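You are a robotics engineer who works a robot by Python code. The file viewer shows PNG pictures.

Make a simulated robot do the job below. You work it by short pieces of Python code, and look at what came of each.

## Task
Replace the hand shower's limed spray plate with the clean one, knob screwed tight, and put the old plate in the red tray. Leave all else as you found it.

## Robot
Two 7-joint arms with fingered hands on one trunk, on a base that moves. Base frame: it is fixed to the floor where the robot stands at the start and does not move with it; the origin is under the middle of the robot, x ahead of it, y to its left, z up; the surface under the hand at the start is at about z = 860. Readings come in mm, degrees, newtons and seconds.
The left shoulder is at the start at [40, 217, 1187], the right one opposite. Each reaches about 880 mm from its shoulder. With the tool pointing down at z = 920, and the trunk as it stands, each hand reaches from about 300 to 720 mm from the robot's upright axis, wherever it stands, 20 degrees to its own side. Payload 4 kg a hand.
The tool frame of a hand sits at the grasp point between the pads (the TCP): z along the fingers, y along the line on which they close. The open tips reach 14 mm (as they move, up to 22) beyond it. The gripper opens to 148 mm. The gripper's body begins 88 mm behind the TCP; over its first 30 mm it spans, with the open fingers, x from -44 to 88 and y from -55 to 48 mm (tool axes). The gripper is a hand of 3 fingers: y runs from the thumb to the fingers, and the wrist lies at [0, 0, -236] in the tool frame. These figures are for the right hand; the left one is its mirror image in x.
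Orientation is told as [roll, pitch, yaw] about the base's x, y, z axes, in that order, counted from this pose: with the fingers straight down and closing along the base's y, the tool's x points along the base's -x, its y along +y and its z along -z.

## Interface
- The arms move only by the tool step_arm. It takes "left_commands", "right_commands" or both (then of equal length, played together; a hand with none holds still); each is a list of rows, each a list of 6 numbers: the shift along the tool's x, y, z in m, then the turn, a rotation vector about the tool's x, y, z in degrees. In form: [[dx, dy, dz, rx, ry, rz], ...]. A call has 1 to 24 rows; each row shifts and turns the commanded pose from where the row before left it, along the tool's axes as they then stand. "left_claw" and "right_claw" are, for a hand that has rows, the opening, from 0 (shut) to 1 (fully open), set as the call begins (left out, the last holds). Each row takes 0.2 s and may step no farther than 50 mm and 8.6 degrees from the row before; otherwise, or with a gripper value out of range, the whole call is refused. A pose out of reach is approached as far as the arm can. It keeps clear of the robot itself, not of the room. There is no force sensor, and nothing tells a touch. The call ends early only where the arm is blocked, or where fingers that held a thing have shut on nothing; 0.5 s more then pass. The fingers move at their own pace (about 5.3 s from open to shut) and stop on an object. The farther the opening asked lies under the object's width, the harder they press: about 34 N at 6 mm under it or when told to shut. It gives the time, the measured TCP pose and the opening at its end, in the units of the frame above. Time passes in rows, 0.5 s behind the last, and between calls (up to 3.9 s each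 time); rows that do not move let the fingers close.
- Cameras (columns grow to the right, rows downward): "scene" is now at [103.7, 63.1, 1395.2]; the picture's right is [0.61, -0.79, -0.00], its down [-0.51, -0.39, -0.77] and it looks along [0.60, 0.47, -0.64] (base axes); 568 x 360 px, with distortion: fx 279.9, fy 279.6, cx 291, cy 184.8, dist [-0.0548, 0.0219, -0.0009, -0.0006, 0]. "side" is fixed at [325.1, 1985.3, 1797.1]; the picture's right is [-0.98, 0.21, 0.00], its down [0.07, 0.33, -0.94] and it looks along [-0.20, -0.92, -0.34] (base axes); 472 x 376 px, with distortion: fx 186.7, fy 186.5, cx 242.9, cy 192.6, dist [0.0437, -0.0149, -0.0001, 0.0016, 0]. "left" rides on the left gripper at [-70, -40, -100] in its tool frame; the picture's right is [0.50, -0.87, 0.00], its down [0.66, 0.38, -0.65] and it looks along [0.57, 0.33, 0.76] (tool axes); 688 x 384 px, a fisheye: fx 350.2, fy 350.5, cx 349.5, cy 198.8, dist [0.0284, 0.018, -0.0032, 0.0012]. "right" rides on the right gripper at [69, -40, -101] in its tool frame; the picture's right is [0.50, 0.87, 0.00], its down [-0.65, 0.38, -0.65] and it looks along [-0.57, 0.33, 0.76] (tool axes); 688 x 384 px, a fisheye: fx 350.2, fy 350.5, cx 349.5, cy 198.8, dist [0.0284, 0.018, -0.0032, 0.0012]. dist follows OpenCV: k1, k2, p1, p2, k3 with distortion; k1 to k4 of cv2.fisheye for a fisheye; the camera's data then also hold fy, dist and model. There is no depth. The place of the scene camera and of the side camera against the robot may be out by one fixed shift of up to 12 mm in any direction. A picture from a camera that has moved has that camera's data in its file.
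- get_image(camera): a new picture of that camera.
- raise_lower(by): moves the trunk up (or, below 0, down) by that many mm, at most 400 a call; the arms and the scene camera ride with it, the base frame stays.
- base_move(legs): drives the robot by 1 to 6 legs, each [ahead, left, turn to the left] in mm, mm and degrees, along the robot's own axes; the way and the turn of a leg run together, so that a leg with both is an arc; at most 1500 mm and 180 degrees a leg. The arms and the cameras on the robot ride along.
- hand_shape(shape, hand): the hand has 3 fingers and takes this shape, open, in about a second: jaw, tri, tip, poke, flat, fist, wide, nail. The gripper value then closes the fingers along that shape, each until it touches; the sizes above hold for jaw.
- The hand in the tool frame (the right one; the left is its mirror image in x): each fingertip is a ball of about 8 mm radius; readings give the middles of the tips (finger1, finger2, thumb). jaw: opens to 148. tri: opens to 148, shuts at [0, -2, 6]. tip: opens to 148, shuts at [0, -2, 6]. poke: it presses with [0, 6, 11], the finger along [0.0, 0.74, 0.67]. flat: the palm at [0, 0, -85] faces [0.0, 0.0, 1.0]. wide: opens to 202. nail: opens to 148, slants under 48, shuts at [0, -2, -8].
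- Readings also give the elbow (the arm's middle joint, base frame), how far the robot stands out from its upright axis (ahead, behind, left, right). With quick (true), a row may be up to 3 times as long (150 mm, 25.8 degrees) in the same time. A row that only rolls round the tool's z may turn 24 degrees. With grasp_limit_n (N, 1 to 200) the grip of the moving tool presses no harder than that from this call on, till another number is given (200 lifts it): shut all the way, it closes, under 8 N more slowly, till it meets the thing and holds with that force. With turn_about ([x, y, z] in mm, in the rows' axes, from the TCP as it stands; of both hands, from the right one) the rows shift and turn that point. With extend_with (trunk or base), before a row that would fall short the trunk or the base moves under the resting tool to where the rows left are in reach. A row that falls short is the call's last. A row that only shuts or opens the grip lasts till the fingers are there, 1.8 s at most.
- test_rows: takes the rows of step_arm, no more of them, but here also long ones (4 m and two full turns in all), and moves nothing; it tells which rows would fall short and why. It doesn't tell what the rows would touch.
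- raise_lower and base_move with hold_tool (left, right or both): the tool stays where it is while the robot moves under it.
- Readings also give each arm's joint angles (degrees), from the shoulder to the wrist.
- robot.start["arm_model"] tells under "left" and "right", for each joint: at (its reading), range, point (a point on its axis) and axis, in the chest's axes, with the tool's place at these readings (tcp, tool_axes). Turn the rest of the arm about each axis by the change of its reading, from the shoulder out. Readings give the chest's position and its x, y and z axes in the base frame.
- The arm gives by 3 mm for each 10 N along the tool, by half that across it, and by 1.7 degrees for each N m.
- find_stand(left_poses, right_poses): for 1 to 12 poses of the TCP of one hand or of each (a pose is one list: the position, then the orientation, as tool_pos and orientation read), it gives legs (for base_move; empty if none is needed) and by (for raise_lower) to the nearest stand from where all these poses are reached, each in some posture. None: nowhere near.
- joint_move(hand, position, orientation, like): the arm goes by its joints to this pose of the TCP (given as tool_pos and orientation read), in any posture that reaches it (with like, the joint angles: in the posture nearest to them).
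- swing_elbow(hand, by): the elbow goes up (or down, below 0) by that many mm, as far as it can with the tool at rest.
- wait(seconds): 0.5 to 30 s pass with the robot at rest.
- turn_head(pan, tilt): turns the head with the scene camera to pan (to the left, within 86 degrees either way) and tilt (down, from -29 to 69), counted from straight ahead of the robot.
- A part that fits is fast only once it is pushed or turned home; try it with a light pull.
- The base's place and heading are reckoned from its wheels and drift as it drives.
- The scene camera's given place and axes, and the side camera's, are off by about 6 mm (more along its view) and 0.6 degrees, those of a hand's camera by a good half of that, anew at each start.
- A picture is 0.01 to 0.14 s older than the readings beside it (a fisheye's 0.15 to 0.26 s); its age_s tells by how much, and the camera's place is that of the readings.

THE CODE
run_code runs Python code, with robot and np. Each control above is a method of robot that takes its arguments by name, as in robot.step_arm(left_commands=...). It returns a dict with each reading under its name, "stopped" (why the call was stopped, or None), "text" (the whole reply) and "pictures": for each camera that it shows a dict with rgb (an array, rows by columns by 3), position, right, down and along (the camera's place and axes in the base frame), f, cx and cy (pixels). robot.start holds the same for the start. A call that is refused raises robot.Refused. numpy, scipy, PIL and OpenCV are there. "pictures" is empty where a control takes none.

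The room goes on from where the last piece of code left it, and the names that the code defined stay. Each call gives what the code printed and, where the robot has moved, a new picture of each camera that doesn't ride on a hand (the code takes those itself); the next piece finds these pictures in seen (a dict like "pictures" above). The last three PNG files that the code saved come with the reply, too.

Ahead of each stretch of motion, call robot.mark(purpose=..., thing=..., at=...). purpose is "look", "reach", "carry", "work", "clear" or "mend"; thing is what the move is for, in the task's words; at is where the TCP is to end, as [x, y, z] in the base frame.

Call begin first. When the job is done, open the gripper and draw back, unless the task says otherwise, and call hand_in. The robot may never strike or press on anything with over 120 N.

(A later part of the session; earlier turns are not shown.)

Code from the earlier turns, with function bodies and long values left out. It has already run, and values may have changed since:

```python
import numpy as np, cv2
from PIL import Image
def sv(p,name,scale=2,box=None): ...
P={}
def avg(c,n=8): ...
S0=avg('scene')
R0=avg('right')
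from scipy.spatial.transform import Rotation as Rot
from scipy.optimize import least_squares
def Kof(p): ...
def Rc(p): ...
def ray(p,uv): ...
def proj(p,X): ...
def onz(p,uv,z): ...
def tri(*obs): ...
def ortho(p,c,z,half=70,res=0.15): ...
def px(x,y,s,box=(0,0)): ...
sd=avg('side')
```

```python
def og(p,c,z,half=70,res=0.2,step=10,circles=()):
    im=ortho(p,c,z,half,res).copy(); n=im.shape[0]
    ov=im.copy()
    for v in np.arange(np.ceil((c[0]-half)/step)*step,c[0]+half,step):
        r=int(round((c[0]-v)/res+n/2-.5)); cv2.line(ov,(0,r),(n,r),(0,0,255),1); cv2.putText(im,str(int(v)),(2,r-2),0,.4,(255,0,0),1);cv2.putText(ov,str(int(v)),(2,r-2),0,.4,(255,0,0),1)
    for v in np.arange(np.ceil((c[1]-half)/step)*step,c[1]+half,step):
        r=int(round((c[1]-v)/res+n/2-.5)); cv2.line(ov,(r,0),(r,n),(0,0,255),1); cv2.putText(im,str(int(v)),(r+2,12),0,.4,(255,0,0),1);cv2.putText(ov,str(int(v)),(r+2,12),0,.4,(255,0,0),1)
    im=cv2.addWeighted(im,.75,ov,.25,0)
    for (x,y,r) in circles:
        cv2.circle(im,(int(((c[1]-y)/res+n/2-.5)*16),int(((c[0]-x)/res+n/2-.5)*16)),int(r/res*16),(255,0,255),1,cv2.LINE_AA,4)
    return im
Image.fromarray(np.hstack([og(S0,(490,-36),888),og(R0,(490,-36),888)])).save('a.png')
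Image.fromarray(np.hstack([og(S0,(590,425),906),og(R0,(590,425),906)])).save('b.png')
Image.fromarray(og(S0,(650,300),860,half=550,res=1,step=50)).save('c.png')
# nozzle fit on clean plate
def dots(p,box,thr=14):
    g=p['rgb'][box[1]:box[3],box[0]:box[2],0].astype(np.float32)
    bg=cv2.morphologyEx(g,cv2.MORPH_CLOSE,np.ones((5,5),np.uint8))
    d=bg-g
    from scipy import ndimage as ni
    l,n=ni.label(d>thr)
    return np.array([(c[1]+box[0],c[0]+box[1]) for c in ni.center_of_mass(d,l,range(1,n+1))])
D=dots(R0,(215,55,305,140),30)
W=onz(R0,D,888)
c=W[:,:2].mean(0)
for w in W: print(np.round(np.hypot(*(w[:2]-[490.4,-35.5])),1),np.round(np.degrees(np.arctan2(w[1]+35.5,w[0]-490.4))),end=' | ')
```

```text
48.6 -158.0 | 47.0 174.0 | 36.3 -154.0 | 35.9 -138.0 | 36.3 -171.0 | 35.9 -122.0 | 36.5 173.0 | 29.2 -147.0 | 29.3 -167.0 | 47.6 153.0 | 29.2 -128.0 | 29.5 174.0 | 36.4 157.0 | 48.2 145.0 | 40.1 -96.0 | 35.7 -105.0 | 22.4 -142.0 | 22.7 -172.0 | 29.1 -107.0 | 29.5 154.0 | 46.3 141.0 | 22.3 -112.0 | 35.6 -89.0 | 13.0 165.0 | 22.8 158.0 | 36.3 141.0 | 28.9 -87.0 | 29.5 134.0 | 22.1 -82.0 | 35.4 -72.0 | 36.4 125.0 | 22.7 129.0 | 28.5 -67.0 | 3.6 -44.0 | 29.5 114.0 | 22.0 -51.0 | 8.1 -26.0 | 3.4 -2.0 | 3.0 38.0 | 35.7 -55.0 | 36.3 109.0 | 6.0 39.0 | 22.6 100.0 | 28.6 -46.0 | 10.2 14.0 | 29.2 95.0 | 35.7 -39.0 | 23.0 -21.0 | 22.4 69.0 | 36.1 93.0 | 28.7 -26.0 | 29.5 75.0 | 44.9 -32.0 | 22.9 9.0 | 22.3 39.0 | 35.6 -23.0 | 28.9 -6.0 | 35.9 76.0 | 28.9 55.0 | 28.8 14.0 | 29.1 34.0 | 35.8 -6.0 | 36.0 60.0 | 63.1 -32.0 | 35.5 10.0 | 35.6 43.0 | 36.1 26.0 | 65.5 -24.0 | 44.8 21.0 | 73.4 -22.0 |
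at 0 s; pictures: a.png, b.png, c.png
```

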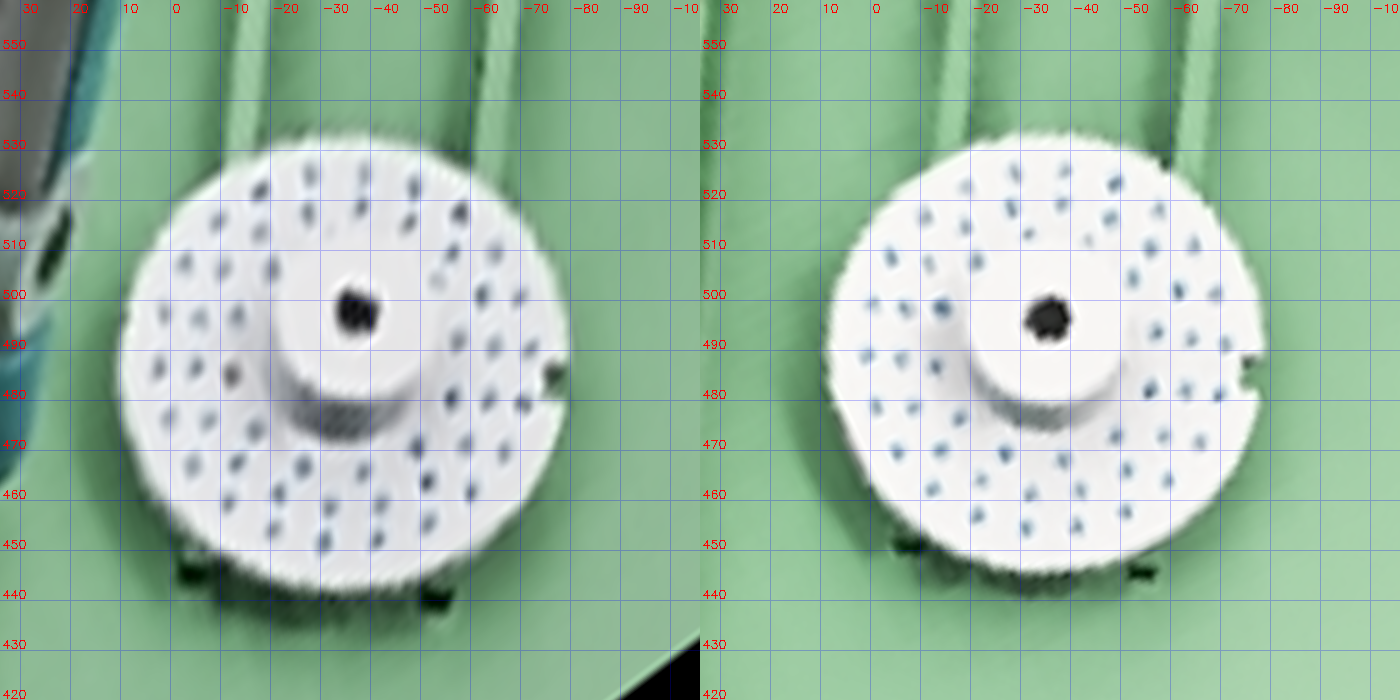

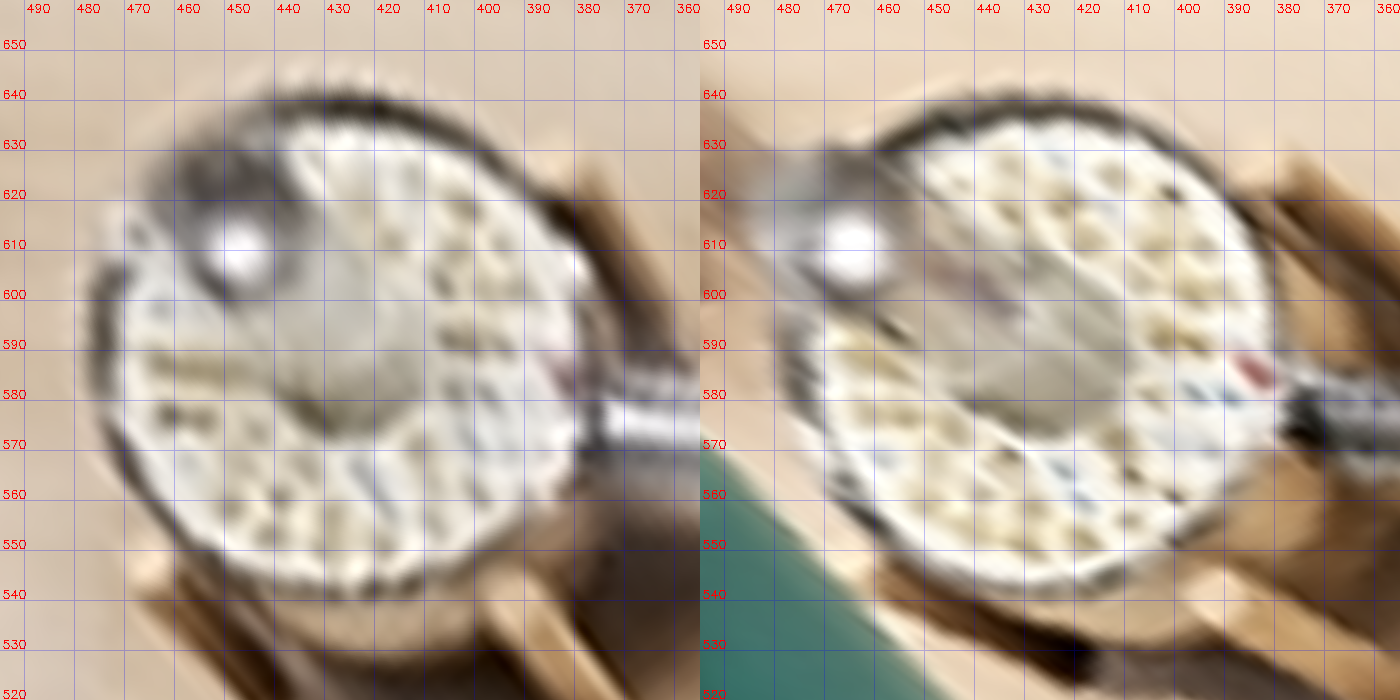

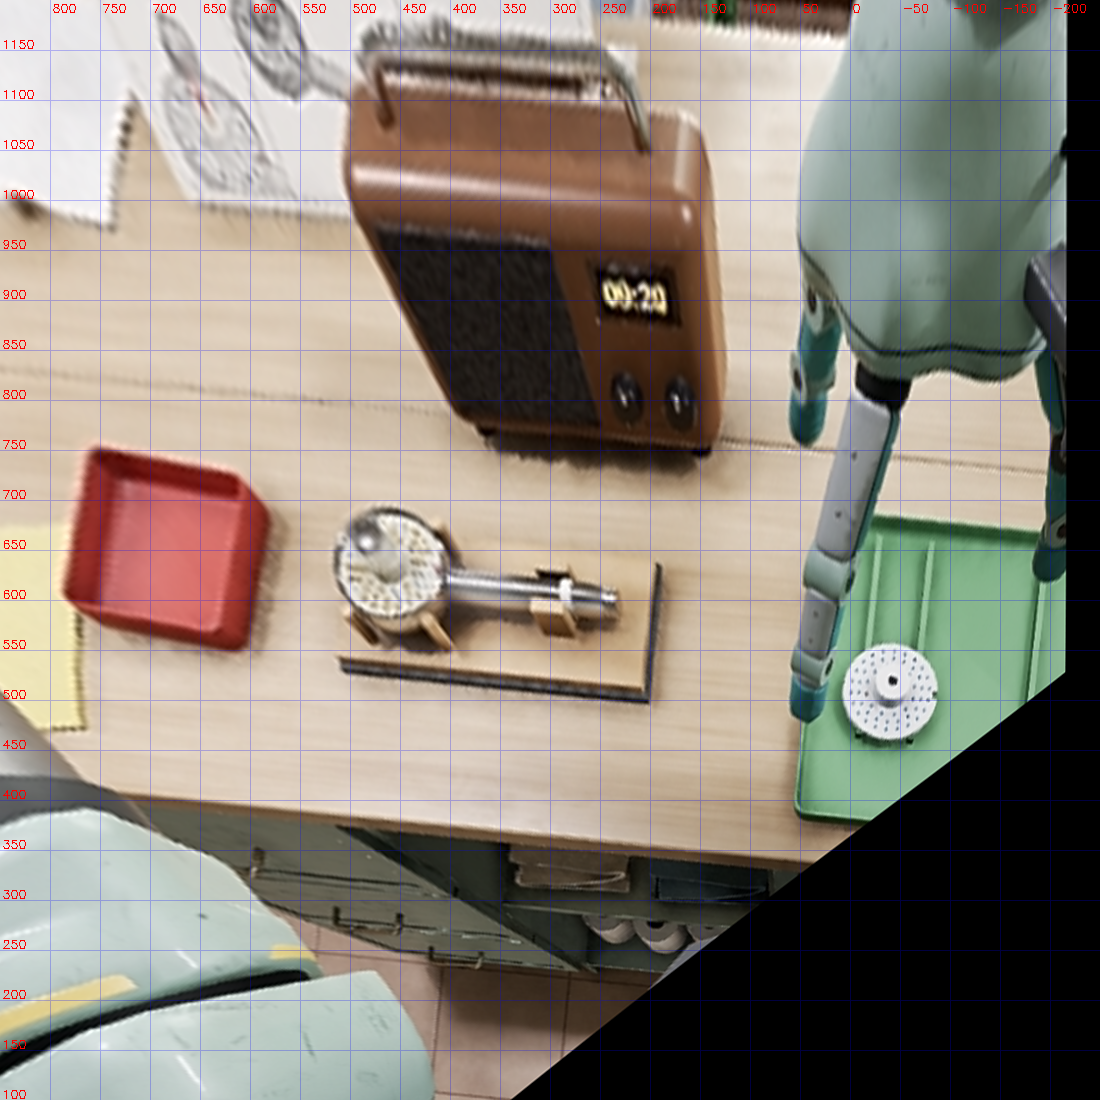

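```python
AM=robot.start['arm_model']
R0T=np.diag([-1.,1,-1])
def Rtool(o): return Rot.from_euler('xyz',o,degrees=True).as_matrix()@R0T
def ori(R): return Rot.from_matrix(R@R0T.T).as_euler('xyz',degrees=True)
def fk(h,q,allp=False):
    m=AM[h]; R=np.eye(3); t=np.zeros(3); pts=[]
    for i in range(7):
        a=np.array(m['axis'][i]);a/=np.linalg.norm(a);p=np.array(m['point'][i])
        pts.append(R@p+t)
        Ri=Rot.from_rotvec(a*np.radians(q[i]-m['at'][i])).as_matrix()
        t=R@(p-Ri@p)+t; R=R@Ri
    P_=R@np.array(m['tcp'])+t; RR=R@np.array(m['tool_axes']).T
    return (P_,RR,np.array(pts)) if allp else (P_,RR)
def ik(h,p,R,q0,chest,cR=np.eye(3)):
    rg=np.array(AM[h]['range']); pl=cR.T@(np.array(p)-chest); Rl=cR.T@R
    def f(q):
        P_,RR=fk(h,q); return np.r_[P_-pl,300*Rot.from_matrix(RR@Rl.T).as_rotvec(),0.01*(q-q0)]
    s=least_squares(f,np.clip(q0,rg[:,0]+1,rg[:,1]-1),bounds=(rg[:,0],rg[:,1]))
    return s.x,np.linalg.norm(s.fun[:6]),cR@fk(h,s.x,True)[2][3]+chest
for b in [(62,550),(65,575),(68,600)]:
    ch=np.array([b[0]+4,b[1]+2,1186.])
    print(b)
    print(' L head',*ik('left',(590,428,930),Rtool([0,0,0]),np.array([95,0,-74,50,-100,100,100.]),ch))
    for n,p in [('head',(590,428,920)),('tray',(634,664,885)),('tray up',(634,664,960)),('clean',(490,-36,900))]:
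        print(' R',n,*ik('right',p,Rtool([0,0,0]),np.array([95,0,-74,50,-100,100,100.]),ch))
print(robot.find_stand(left_poses=[[590,428,930,0,0,0],[590,428,990,0,0,0]],right_poses=[[590,428,920,0,0,0],[634,664,885,0,0,30],[490,-36,900,0,0,0]])['text'])
```

```text
(62, 550)
 L head [  94.96  -11.14 -105.29   57.14 -105.17   94.74  -52.2 ] 0.00747149074956653 [ 453.26  667.33 1211.09]
 R head [  89.04   27.13  -94.62   90.65 -122.8   102.75  121.54] 0.0026578553427242233 [ 439.93  193.52 1179.61]
 R tray [  85.02  -16.1   -97.46   36.27 -118.4    99.54  111.94] 0.0015316545895814092 [ 442.4   463.43 1154.53]
 R tray up [  93.    -15.16  -96.79   38.91 -115.87  106.3   110.01] 0.0014391385811741671 [ 445.65  457.71 1202.64]
 R clean [  85.17   76.67  -93.65   78.58 -119.56   98.28   61.88] 0.002088284311994245 [ 214.09  -15.13 1174.97]
(65, 575)
 L head [  94.25  -15.63 -104.97   51.17 -105.37   96.06  -54.03] 0.008780600690507564 [ 447.69  664.97 1206.11]
 R head [  89.05   30.69  -94.62   92.64 -122.94  102.74  119.97] 0.0026859783771256665 [ 433.57  197.72 1179.73]
 R tray [  85.48   -9.81  -97.2    46.76 -119.13   99.15  116.33] 0.0008417414413833558 [ 457.81  450.08 1156.41]
 R tray up [  93.34   -9.13  -96.38   48.74 -116.18  105.57  114.13] 0.0006613189990721059 [ 459.65  445.86 1205.53]
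 R clean [  85.24   76.67  -93.89   73.41 -118.7    98.16   56.71] 0.0019768551674756987 [ 217.12    9.88 1174.98]
(68, 600)
 L head [  93.31  -20.67 -104.65   43.7  -105.86   97.76  -56.92] 0.011187944519479591 [ 438.52  660.23 1199.82]
 R head [  89.07   34.19  -94.65   94.27 -123.02  102.7   118.13] 0.0027011727709781975 [ 426.18  202.94 1179.95]
 R tray [  85.68   -4.58  -96.88   54.56 -119.95   99.03  118.99] 0.0013310109978060523 [ 467.78  442.39 1157.29]
 R tray up [  93.49   -4.02  -96.01   56.25 -116.68  105.24  116.7 ] 0.0010866612843867228 [ 468.95  438.82 1207.05]
 R clean [  85.34   76.24  -94.26   67.56 -117.74   98.08   51.26] 0.0018809073877672769 [ 222.72   35.74 1174.8 ]
legs: None
by: None
at 0 s; pictures: scene, side
```

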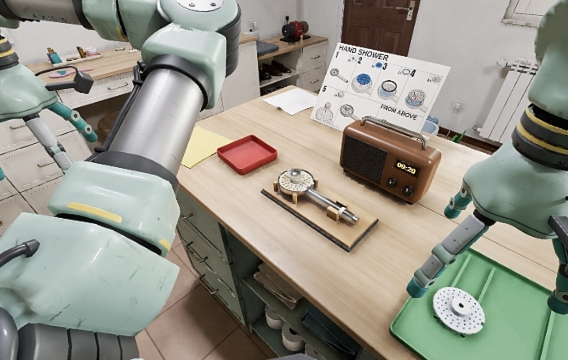

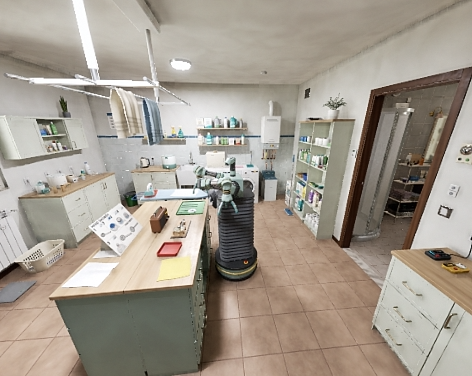

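```python
st=robot.start
def row_to(p0,R0_,p1,R1):
    return list(R0_.T@(np.array(p1)-p0)/1000)+list(Rot.from_matrix(R0_.T@R1).as_rotvec(degrees=True))
def test(h,poses,off=(0,0,0),s=None):
    s=s or st
    p=np.array(s[h+'_tool_pos']);R=Rtool(s[h+'_orientation']);rows=[]
    for q in poses:
        p1=np.array(q[:3])-off;R1=Rtool(q[3:]);rows.append([float(x) for x in row_to(p,R,p1,R1)]);p,R=p1,R1
    return robot.test_rows(**{h+'_commands':rows})['text']
off=np.array([63,560,0])
print(test('right',[[590,428,1000,0,0,0],[590,428,920,0,0,0],[590,428,980,0,0,0],[634,664,960,0,0,30],[634,664,885,0,0,30],[634,664,980,0,0,30],[490,-36,980,0,0,0],[490,-36,900,0,0,0]],off))
print(test('left',[[550,900,1100,0,0,-50],[590,428,1000,0,0,-100],[590,428,930,0,0,-100]],off))
print(robot.find_stand(left_poses=[[590,428,930,0,0,0],[590,428,990,0,0,0]])['text'])
print(robot.find_stand(right_poses=[[590,428,920,0,0,0],[634,664,885,0,0,30],[490,-36,900,0,0,0]])['text'])
print(robot.find_stand(left_poses=[[527,-132,930,0,0,0]],right_poses=[[527,-132,920,0,0,0],[571,104,885,0,0,30],[427,-596,900,0,0,0]])['text'])
```

```text
every row is in reach
right fingertips at the last pose, as now bent (base frame): [[355.0, -556.0, 896.0], [497.0, -556.0, 896.0], [425.0, -679.0, 896.0]]
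left hand would fall short: row 2, 3 (row 2: the arm would meet the robot's body; short by 424.0 mm and 44.0 degrees; the last pose is in reach with the trunk moved by 100.0 mm; with extend_with the robot looks for a place from which the rows are in reach)
left fingertips at the last pose, as now bent (base frame): [[555.0, -209.0, 925.0], [580.0, -69.0, 925.0], [446.0, -117.0, 925.0]]
legs: [[0.0, 75.0, 0.0], [0.0, 0.0, -15.0]]
by: 0.0
legs: [[75.0, 525.0, 0.0], [0.0, 0.0, 30.0]]
by: 0.0
legs: None
by: None
at 0 s; pictures: scene, side
```

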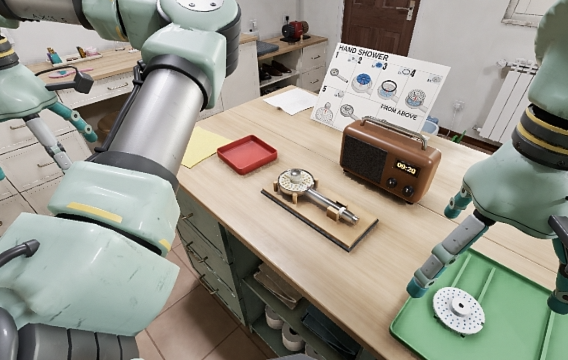

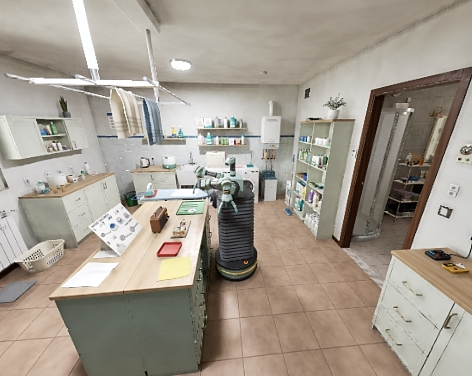

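```python
def rows_for(h,poses,off,s):
    p=np.array(s[h+'_tool_pos']);R=Rtool(s[h+'_orientation']);rows=[]
    for q in poses:
        p1=np.array(q[:3])-off;R1=Rtool(q[3:]);rows.append([float(x) for x in row_to(p,R,p1,R1)]);p,R=p1,R1
    return rows
def test2(L,Rr,off=(0,0,0),s=None):
    s=s or st
    while len(Rr)<len(L): Rr=Rr+[Rr[-1]]
    while len(L)<len(Rr): L=L+[L[-1]]
    r=robot.test_rows(left_commands=rows_for('left',L,off,s),right_commands=rows_for('right',Rr,off,s))
    return r['text'].split('\nleft fingertips')[0]
for off in [np.array([60,530,0]),np.array([63,560,0])]:
  for y0 in [-160,-130,-100,-60,0]:
    print(off,y0,test2([[480,900,1100,0,0,y0*.5],[590,428,1000,0,0,y0],[590,428,930,0,0,y0],[590,428,930,0,0,y0+160],[590,428,930,0,0,y0+320]],[[450,100,1080,0,0,0]],off))
```

```text
[ 60 530   0] -160 left hand would fall short: row 2, 3, 4, 5 (row 2: the arm would meet the robot's body; short by 414.0 mm and 67.0 degrees; the last pose is in reach with the trunk moved by -50.0 mm; with extend_with the robot looks for a place from which the rows are in reach)
[ 60 530   0] -130 left hand would fall short: row 2, 3, 4, 5 (row 2: the arm would meet the robot's body; short by 416.0 mm and 55.0 degrees; the last pose is in reach with the trunk moved by -50.0 mm; with extend_with the robot looks for a place from which the rows are in reach)
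[ 60 530   0] -100 left hand would fall short: row 2, 3, 4, 5 (row 2: the arm would meet the robot's body; short by 421.0 mm and 43.0 degrees; the last pose is in reach with the trunk moved by -50.0 mm; with extend_with the robot looks for a place from which the rows are in reach)
[ 60 530   0] -60 left hand would fall short: row 2, 3, 4, 5 (row 2: the arm would meet the robot's body; short by 415.0 mm and 25.0 degrees; the last pose is in reach with the trunk moved by 50.0 mm; with extend_with the robot looks for a place from which the rows are in reach)
[ 60 530   0] 0 left hand would fall short: row 2, 3, 4, 5 (row 2: joint 2, 6 at its end (1 is at the shoulder); short by 459.0 mm and 0.0 degrees; the last pose is in reach with the trunk moved by -50.0 mm; with extend_with the robot looks for a place from which the rows are in reach)
[ 63 560   0] -160 left hand would fall short: row 2, 3, 4, 5 (row 2: the arm would meet the robot's body; short by 445.0 mm and 72.0 degrees; the last pose is in reach with the trunk moved by 100.0 mm; with extend_with the robot looks for a place from which the rows are in reach)
[ 63 560   0] -130 left hand would fall short: row 2, 3, 4, 5 (row 2: the arm would meet the robot's body; short by 445.0 mm and 58.0 degrees; the last pose is in reach with the trunk moved by 50.0 mm; with extend_with the robot looks for a place from which the rows are in reach)
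[ 63 560   0] -100 left hand would fall short: row 2, 3, 4, 5 (row 2: the arm would meet the robot's body; short by 445.0 mm and 45.0 degrees; no clear posture reaches the last pose from here; it does with the base 0.0 mm ahead and -100.0 to the left; it does with the tool turned by [-11.0, -10.0, 0.0] degrees about the base axes; with extend_with the robot looks for a place from which the rows are in reach)
[ 63 560   0] -60 left hand would fall short: row 2, 3, 4, 5 (row 2: the arm would meet the robot's body; short by 445.0 mm and 27.0 degrees; the last pose is in reach with the trunk moved by 100.0 mm; with extend_with the robot looks for a place from which the rows are in reach)
[ 63 560   0] 0 left hand would fall short: row 2, 3, 4, 5 (row 2: joint 2, 6 at its end (1 is at the shoulder); short by 492.0 mm and 0.0 degrees; the last pose is in reach with the trunk moved by 100.0 mm; with extend_with the robot looks for a place from which the rows are in reach)
at 0 s; pictures: scene, side
```

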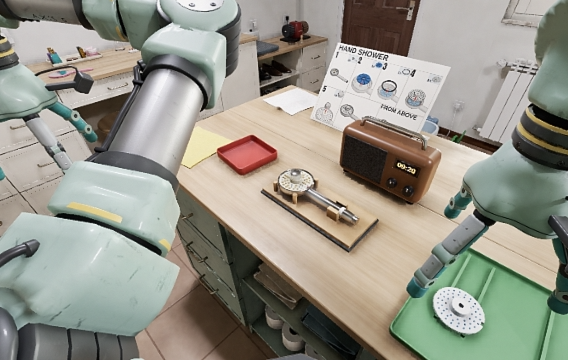

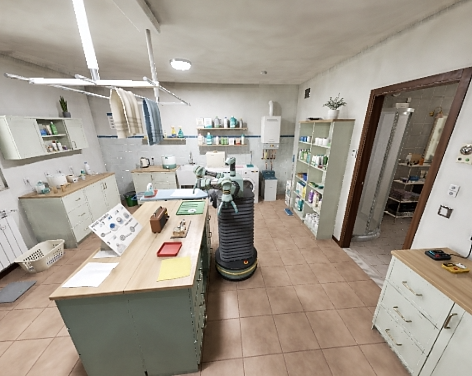

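```python
import time
def rel(q,b):
    Rz=Rot.from_euler('z',-b[2],degrees=True).as_matrix()
    p=Rz@(np.array(q[:3])-[b[0],b[1],0]); return [float(x) for x in list(p)+[q[3],q[4],q[5]-b[2]]]
t=time.time()
for b in [(60,500,0),(62,530,0),(65,560,0),(58,480,8),(60,510,8),(68,580,-6),(65,550,-6)]:
    l=robot.find_stand(left_poses=[rel([590,428,930,0,0,0],b)])
    rr=test('right',[rel(q,b) for q in [[590,428,1000,0,0,0],[590,428,920,0,0,0],[590,428,960,0,0,0],[634,664,950,0,0,30],[634,664,885,0,0,30],[634,664,950,0,0,30],[490,-36,980,0,0,0],[490,-36,900,0,0,0]]])
    ll=test2([rel([590,428,930,0,0,0],b)],[[430,-400,1080,0,0,0]])
    print(b,l['legs'],l['by'],'|',rr.split('\n')[0],'|',ll,time.time()-t)
```

```text
(60, 500, 0) [[0.0, 0.0, -15.0]] 0.0 | right hand would fall short: row 4, 5, 6 (row 4: joint 2 at its end (1 is at the shoulder); short by 14.0 mm and 2.0 degrees; another posture of the arm reaches the last pose; with extend_with the robot looks for a place from which the rows are in reach) | left hand would fall short: row 1 (row 1: joint 2, 6 at its end (1 is at the shoulder); short by 470.0 mm and 0.0 degrees; another posture of the arm reaches the last pose; with extend_with the robot looks for a place from which the rows are in reach) 2.5360560417175293
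(62, 530, 0) [[0.0, -75.0, 0.0], [0.0, 0.0, -15.0]] 0.0 | every row is in reach | left hand would fall short: row 1 (row 1: joint 2, 6 at its end (1 is at the shoulder); short by 496.0 mm and 0.0 degrees; the last pose is in reach with the trunk moved by -50.0 mm; with extend_with the robot looks for a place from which the rows are in reach) 4.373441457748413
(65, 560, 0) [[0.0, -75.0, 0.0], [0.0, 0.0, -15.0]] 0.0 | every row is in reach | left hand would fall short: row 1 (row 1: joint 2, 6 at its end (1 is at the shoulder); short by 521.0 mm and 0.0 degrees; the last pose is in reach with the trunk moved by 100.0 mm; with extend_with the robot looks for a place from which the rows are in reach) 6.221384525299072
(58, 480, 8) [[0.0, -75.0, 0.0], [0.0, 0.0, -15.0]] 0.0 | every row is in reach | left hand would fall short: row 1 (row 1: joint 2, 6 at its end (1 is at the shoulder); short by 513.0 mm and 5.0 degrees; another posture of the arm reaches the last pose; with extend_with the robot looks for a place from which the rows are in reach) 7.570509672164917
(60, 510, 8) [[0.0, -75.0, 0.0], [0.0, 0.0, -15.0]] 0.0 | every row is in reach | left hand would fall short: row 1 (row 1: joint 2, 6 at its end (1 is at the shoulder); short by 536.0 mm and 5.0 degrees; the last pose is in reach with the trunk moved by 100.0 mm; with extend_with the robot looks for a place from which the rows are in reach) 9.104898691177368
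(68, 580, -6) [[0.0, -75.0, 0.0], [0.0, 0.0, -15.0]] 0.0 | every row is in reach | left hand would fall short: row 1 (row 1: joint 2, 6 at its end (1 is at the shoulder); short by 494.0 mm and 4.0 degrees; the last pose is in reach with the trunk moved by -100.0 mm; with extend_with the robot looks for a place from which the rows are in reach) 10.634479284286499
(65, 550, -6) [[0.0, 0.0, -15.0]] 0.0 | right hand would fall short: row 4, 5, 6 (row 4: joint 2 at its end (1 is at the shoulder); short by 7.0 mm and 1.0 degrees; another posture of the arm reaches the last pose; with extend_with the robot looks for a place from which the rows are in reach) | left hand would fall short: row 1 (row 1: joint 2, 6 at its end (1 is at the shoulder); short by 467.0 mm and 3.0 degrees; another posture of the arm reaches the last pose; with extend_with the robot looks for a place from which the rows are in reach) 12.844974279403687
at 0 s; pictures: scene, side
```

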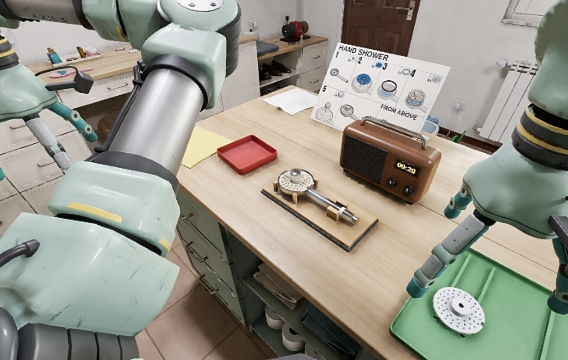

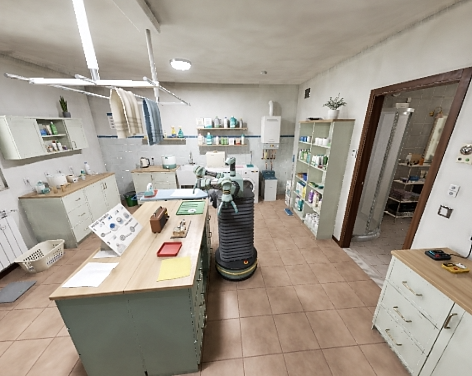

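```python
print(test('right',[[525,117,1020,0,0,0],[525,117,930,0,0,0]]))
robot.mark(purpose='reach',thing='knob of the hand shower',at=[590,428,930])
st=robot.base_move(legs=[[63,545,0]],hold_tool='right')
print(st['text'])
st=robot.turn_head(pan=-15,tilt=50)
print(st['text'])
```

```text
every row is in reach
right fingertips at the last pose, as now bent (base frame): [[453.0, 157.0, 927.0], [595.0, 156.0, 927.0], [524.0, 33.0, 927.0]]
time: 11.6
left_tool_pos: [230.0, 1133.6, 1136.6]
left_orientation: [0.0, 0.1, -0.2]
left_opening: 147.9
left_shape: jaw
left_fingertips: [[-71.4, 41.4, 5.8], [71.3, 41.1, 6.4], [0.3, -81.8, 6.0]]
left_joint angles: [110.5, 22.7, 64.5, 108.1, 23.1, 124.0, 89.7]
left_elbow: [405.0, 928.4, 1315.6]
right_tool_pos: [381.8, 10.3, 1118.3]
right_orientation: [0.2, 0.2, -0.3]
right_opening: 147.9
right_shape: jaw
right_fingertips: [[71.4, 41.3, 5.4], [-70.1, 41.4, 6.6], [0.4, -82.1, 6.1]]
right_joint angles: [146.6, 86.7, -116.7, 102.2, -155.9, 165.7, 31.5]
right_elbow: [137.9, -33.5, 1220.0]
trunk travel left (down, up): [-357.0, 148.0]
robot x, y, heading: [66.8, 550.5, -0.4]
stands out: [419.0, 276.0, 641.0, 641.0]
chest position: [66.5, 546.7, 1185.5]
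chest axes: [[1.0, -0.0031, -0.003], [0.0031, 1.0, 0.0007], [0.003, -0.0007, 1.0]]
head pan, tilt: [37.9, 39.7]
time: 13.2
left_tool_pos: [229.9, 1133.7, 1136.5]
left_orientation: [0.0, 0.1, -0.2]
left_opening: 147.9
left_shape: jaw
left_fingertips: [[-71.4, 41.4, 5.8], [71.3, 41.1, 6.4], [0.3, -81.8, 6.0]]
left_joint angles: [110.5, 22.7, 64.5, 108.1, 23.1, 124.0, 89.7]
left_elbow: [405.0, 928.4, 1315.6]
right_tool_pos: [381.7, 10.5, 1118.4]
right_orientation: [0.1, 0.2, -0.3]
right_opening: 147.9
right_shape: jaw
right_fingertips: [[71.4, 41.3, 5.4], [-70.1, 41.4, 6.6], [0.4, -82.1, 6.1]]
right_joint angles: [146.6, 86.7, -116.7, 102.2, -155.9, 165.7, 31.5]
right_elbow: [137.9, -33.5, 1220.0]
trunk travel left (down, up): [-357.0, 148.0]
robot x, y, heading: [66.8, 550.4, -0.4]
stands out: [419.0, 276.0, 642.0, 641.0]
chest position: [66.4, 546.9, 1185.5]
chest axes: [[1.0, -0.0031, -0.0029], [0.0031, 1.0, 0.0005], [0.0029, -0.0005, 1.0]]
head pan, tilt: [-15.0, 49.9]
at 13 s; pictures: scene, side
```

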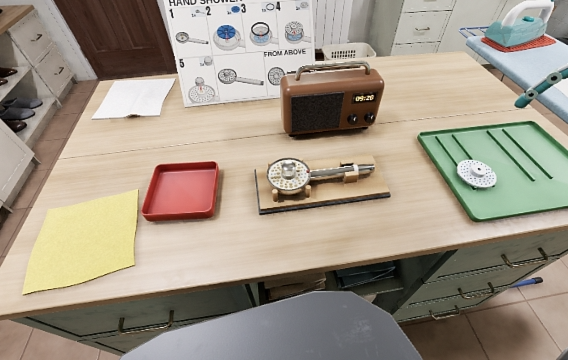

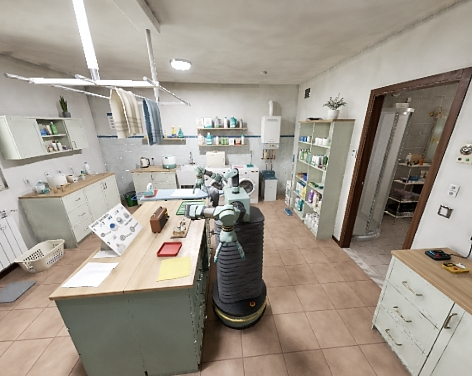

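```python
S1=avg('scene');R1=avg('right')
print({k:v for k,v in S1.items() if k!='rgb'})
sv(S1,'a.png',9,(155,0,325,115))
sv(S1,'b.png',10,(245,140,400,225))
Image.fromarray(np.vstack([np.hstack([og(S1,(490,-36),888,res=.25),og(R1,(490,-36),888,res=.25)]),np.hstack([og(S1,(590,425),906,res=.25),og(R1,(590,425),906,res=.25)])])).save('c.png')
```

```text
{'position': array([ 173. ,  523.7, 1378.7]), 'right': array([-0.26, -0.97,  0.  ]), 'down': array([-0.74,  0.2 , -0.64]), 'along': array([ 0.62, -0.17, -0.77]), 'f': 279.9, 'cx': 291.0, 'cy': 184.8, 'fy': 279.6, 'dist': array([-0.05,  0.02, -0.  , -0.  ,  0.  ]), 'model': 'radial', 'age_s': 0.033}
at 13 s; pictures: a.png, b.png, c.png
```

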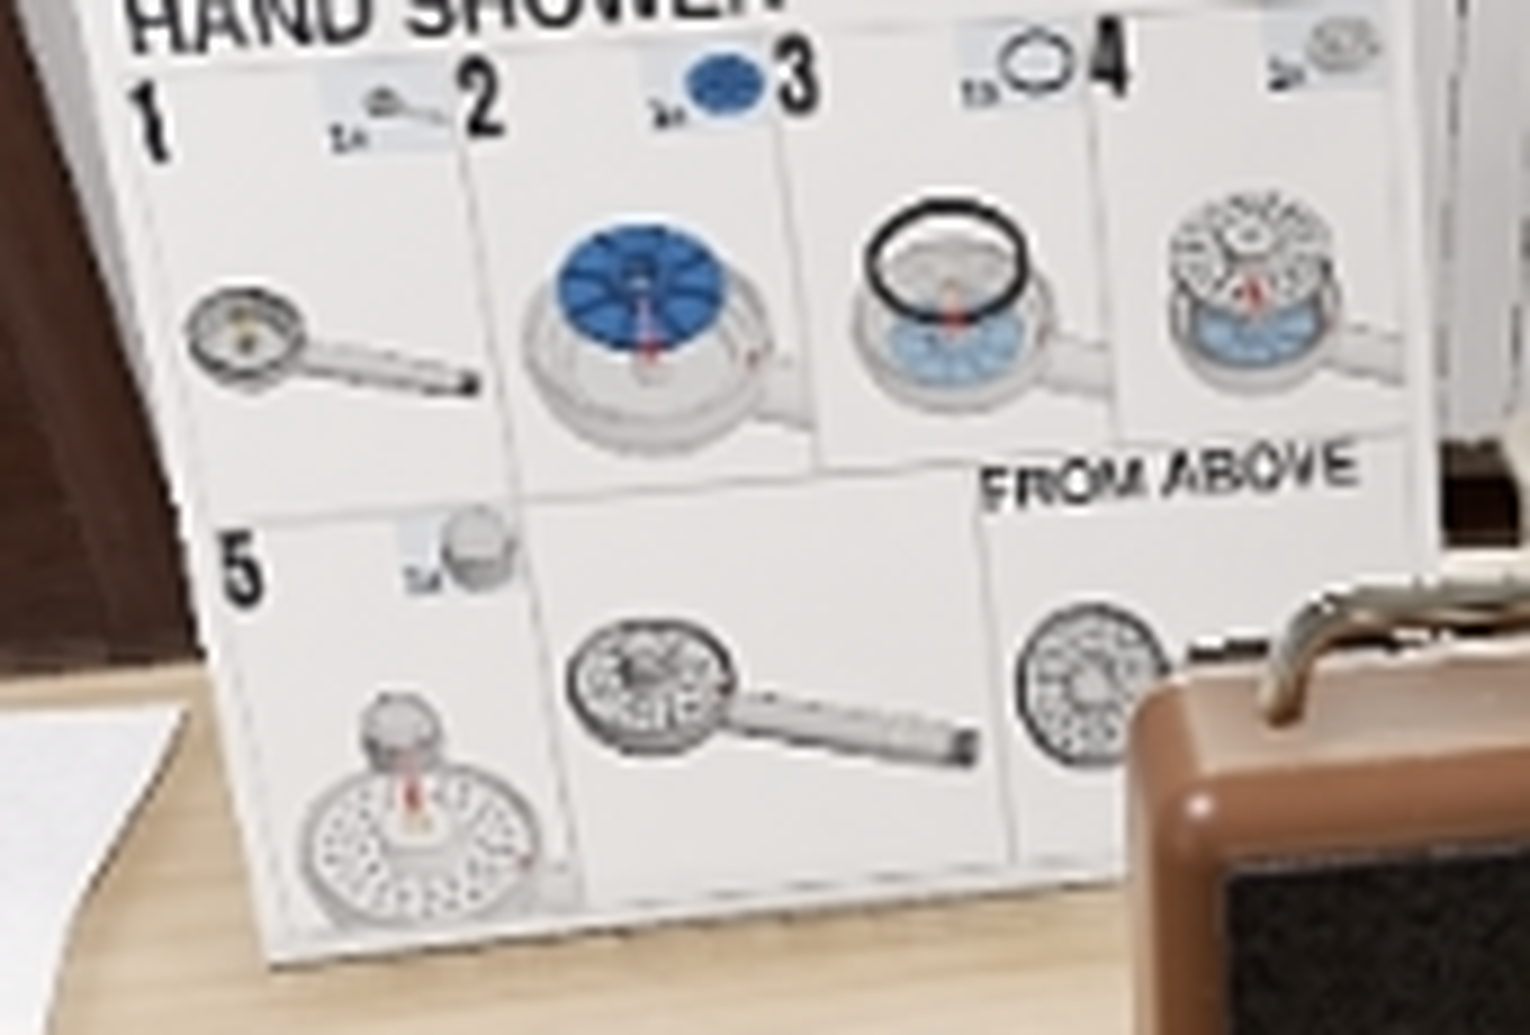

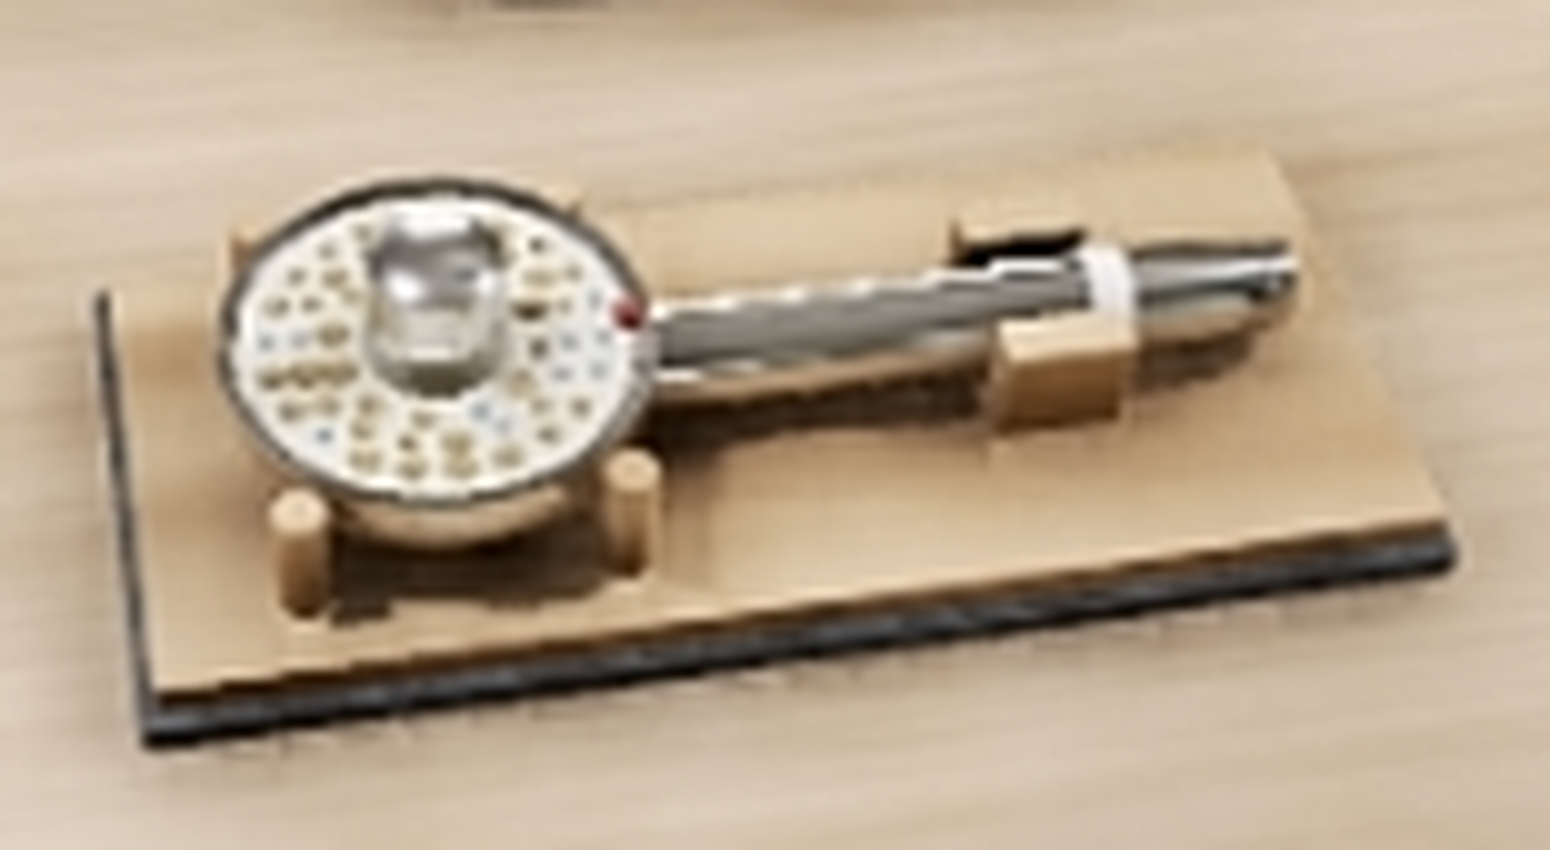

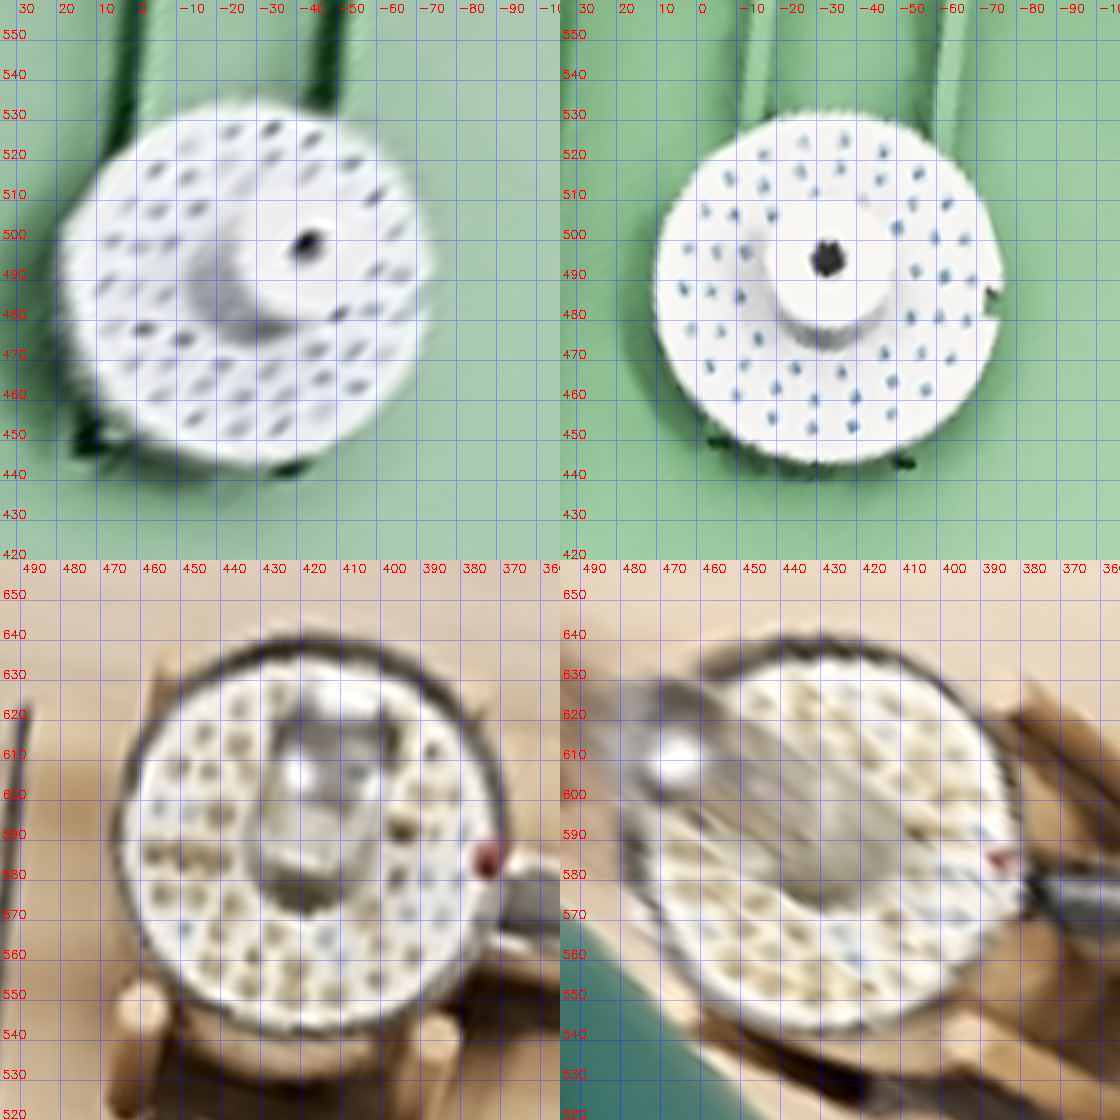

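```python
def chest(s=None):
    s=s or st
    return np.array(s['chest position']),np.array(s['chest axes']).T
ch,cR=chest()
q0=np.array(st['left_joint angles'])
print(cR@fk('left',q0)[0]+ch, cR@fk('right',st['right_joint angles'])[0]+ch)
for seed in [[95,0,-90,60,-105,100,-150.],[95,0,-90,60,105,-100,-150.],[70,0,-60,60,-105,100,-150.]]:
  for p in [(585,420,930),(560,520,1050)]:
    q,e,el=ik('left',p,Rtool([0,0,-105]),np.array(seed),ch,cR); print(p,q,round(e,2),el)
  for t in np.linspace(0,1,7):
    P_,RR=fk('left',q0+(q-q0)*t); print('   ',cR@P_+ch,RR[:,2])
```

```text
[ 224.67 1131.86 1136.88] [ 377.17    8.05 1119.06]
(585, 420, 930) [  92.94  -10.36 -100.45   58.66 -111.83   98.6  -156.83] 0.0 [ 455.77  665.25 1199.63]
(560, 520, 1050) [ 106.11    7.63  -96.13   82.34 -107.63  107.02 -155.29] 0.0 [ 454.8   778.73 1285.64]
    [ 224.67 1131.86 1136.88] [ 0. -0. -1.]
    [ 135.84 1072.29 1293.3 ] [-0.48  0.09 -0.87]
    [ 114.25  919.85 1433.1 ] [-0.79 -0.01 -0.61]
    [ 169.8   710.59 1479.5 ] [-0.84 -0.28 -0.47]
    [ 284.59  527.56 1396.73] [-0.66 -0.49 -0.58]
    [ 425.02  454.56 1222.42] [-0.34 -0.41 -0.85]
    [ 560.01  520.   1050.  ] [ 0. -0. -1.]
(585, 420, 930) [  75.71   -6.85  -75.38  107.21  143.46 -164.   -172.  ] 206.62 [ 452.08  687.82 1105.69]
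(560, 520, 1050) [  86.31    4.01  -66.14  116.55  162.81 -164.   -172.  ] 169.11 [ 468.62  758.16 1175.73]
    [ 224.67 1131.86 1136.88] [ 0. -0. -1.]
    [ 109.34 1198.25 1334.56] [-0.58  0.61 -0.54]
    [ 122.21 1069.37 1629.09] [-0.71  0.52  0.48]
    [ 242.24  731.77 1719.7 ] [-0.4  -0.38  0.83]
    [ 340.98  465.35 1499.35] [-0.15 -0.99  0.07]
    [ 384.47  447.1  1211.81] [-0.05 -0.61 -0.79]
    [ 433.81  521.07 1053.82] [ 0.17  0.04 -0.98]
(585, 420, 930) [  88.1    -9.88  -91.1    58.67 -125.17  107.05 -160.33] 0.0 [ 456.47  667.8  1174.61]
(560, 520, 1050) [ 100.29    7.79  -87.06   82.34 -119.82  117.45 -159.01] 0.0 [ 462.11  779.68 1254.08]
    [ 224.67 1131.86 1136.88] [ 0. -0. -1.]
    [ 140.48 1068.56 1284.45] [-0.48  0.05 -0.88]
    [ 126.09  921.32 1419.05] [-0.78 -0.07 -0.62]
    [ 188.28  722.14 1466.47] [-0.81 -0.33 -0.48]
    [ 304.12  546.19 1389.9 ] [-0.63 -0.51 -0.59]
    [ 437.38  470.06 1222.13] [-0.32 -0.42 -0.85]
    [ 560.01  520.   1050.  ] [ 0. -0. -1.]
at 13 s; pictures: none, as the robot has not moved
```

```python
sh=np.array([101,761.])
for r in [560,600,625,638]:
  for z in [1000,960]:
    L=[[sh[0]+r*np.cos(np.radians(a)),sh[1]+r*np.sin(np.radians(a)),z,0,0,y] for a,y in [(35,-35),(15,-55),(-5,-75)]]+[[585,420,1000,0,0,-100],[585,420,930,0,0,-100]]
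    print(r,z,test('left',L).split('\n')[0])
```

```text
560 1000 left hand would fall short: row 3, 4, 5 (row 3: the arm would meet the robot's body; short by 31.0 mm and 3.0 degrees; another posture of the arm reaches the last pose; with extend_with the robot looks for a place from which the rows are in reach)
560 960 left hand would fall short: row 3, 4, 5 (row 3: the arm would meet the robot's body; short by 21.0 mm and 2.0 degrees; another posture of the arm reaches the last pose; with extend_with the robot looks for a place from which the rows are in reach)
600 1000 left hand would fall short: row 4, 5 (row 4: joint 2, 6 at its end (1 is at the shoulder); short by 289.0 mm and 23.0 degrees; another posture of the arm reaches the last pose; with extend_with the robot looks for a place from which the rows are in reach)
600 960 left hand would fall short: row 4, 5 (row 4: the arm would meet the robot's body; short by 289.0 mm and 23.0 degrees; another posture of the arm reaches the last pose; with extend_with the robot looks for a place from which the rows are in reach)
625 1000 left hand would fall short: row 4, 5 (row 4: joint 2, 6 at its end (1 is at the shoulder); short by 255.0 mm and 20.0 degrees; another posture of the arm reaches the last pose; with extend_with the robot looks for a place from which the rows are in reach)
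625 960 left hand would fall short: row 4, 5 (row 4: the arm would meet the robot's body; short by 248.0 mm and 19.0 degrees; another posture of the arm reaches the last pose; with extend_with the robot looks for a place from which the rows are in reach)
638 1000 left hand would fall short: row 4, 5 (row 4: joint 2, 6 at its end (1 is at the shoulder); short by 237.0 mm and 18.0 degrees; another posture of the arm reaches the last pose; with extend_with the robot looks for a place from which the rows are in reach)
638 960 left hand would fall short: row 4, 5 (row 4: joint 2, 6 at its end (1 is at the shoulder); short by 226.0 mm and 17.0 degrees; another posture of the arm reaches the last pose; with extend_with the robot looks for a place from which the rows are in reach)
at 13 s; pictures: scene, side
```

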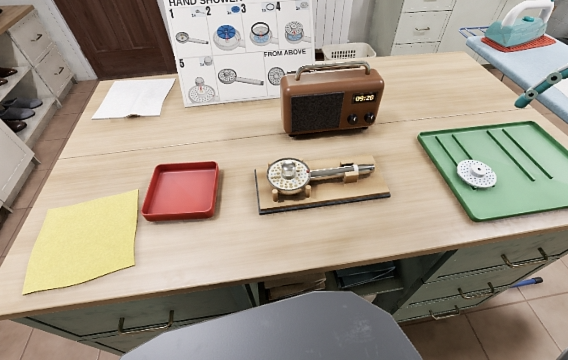

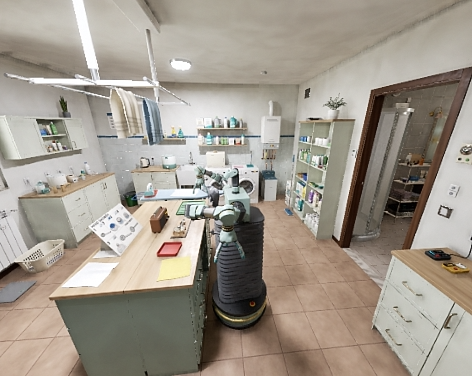

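```python
q,e,el=ik('left',(540,540,1080),Rtool([0,0,-100]),np.array([85,0,-80,60,-105,100,-150.]),ch,cR); print(q,e,el)
robot.mark(purpose='reach',thing='knob of the hand shower',at=[586,420,932])
try:
    st=robot.joint_move(hand='left',position=[540,540,1080],orientation=[0,0,-100],like=[float(x) for x in q])
    print(st['text'])
    L1=avg('left',4); stL1=st; sv(L1,'a.png',2)
except robot.Refused as ex: print('refused',ex)
```

```text
[ 106.71   11.56  -90.49   88.25 -111.29  114.1  -150.39] 0.0010429948429369824 [ 450.95  803.63 1291.61]
time: 22.6
left_tool_pos: [540.8, 539.0, 1079.6]
left_orientation: [0.2, 0.1, -99.9]
left_opening: 147.9
left_shape: jaw
left_fingertips: [[-71.4, 41.4, 5.8], [71.3, 41.1, 6.4], [0.3, -81.8, 6.0]]
left_joint angles: [108.1, 11.8, -91.7, 89.8, -109.4, 112.2, -148.3]
left_elbow: [450.0, 806.8, 1297.9]
right_tool_pos: [382.0, 10.0, 1118.0]
right_orientation: [0.2, 0.2, -0.3]
right_opening: 147.9
right_shape: jaw
right_fingertips: [[71.4, 41.3, 5.4], [-70.1, 41.4, 6.6], [0.4, -82.1, 6.1]]
right_joint angles: [148.5, 86.7, -118.6, 102.6, -155.3, 165.2, 32.3]
right_elbow: [140.9, -32.0, 1221.3]
trunk travel left (down, up): [-357.0, 148.0]
robot x, y, heading: [66.8, 550.4, -0.4]
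stands out: [541.0, 276.0, 317.0, 643.0]
chest position: [67.0, 545.7, 1186.6]
chest axes: [[1.0, -0.0031, -0.0037], [0.0031, 1.0, 0.0022], [0.0037, -0.0022, 1.0]]
head pan, tilt: [-15.0, 49.9]
at 23 s; pictures: scene, side, a.png
```

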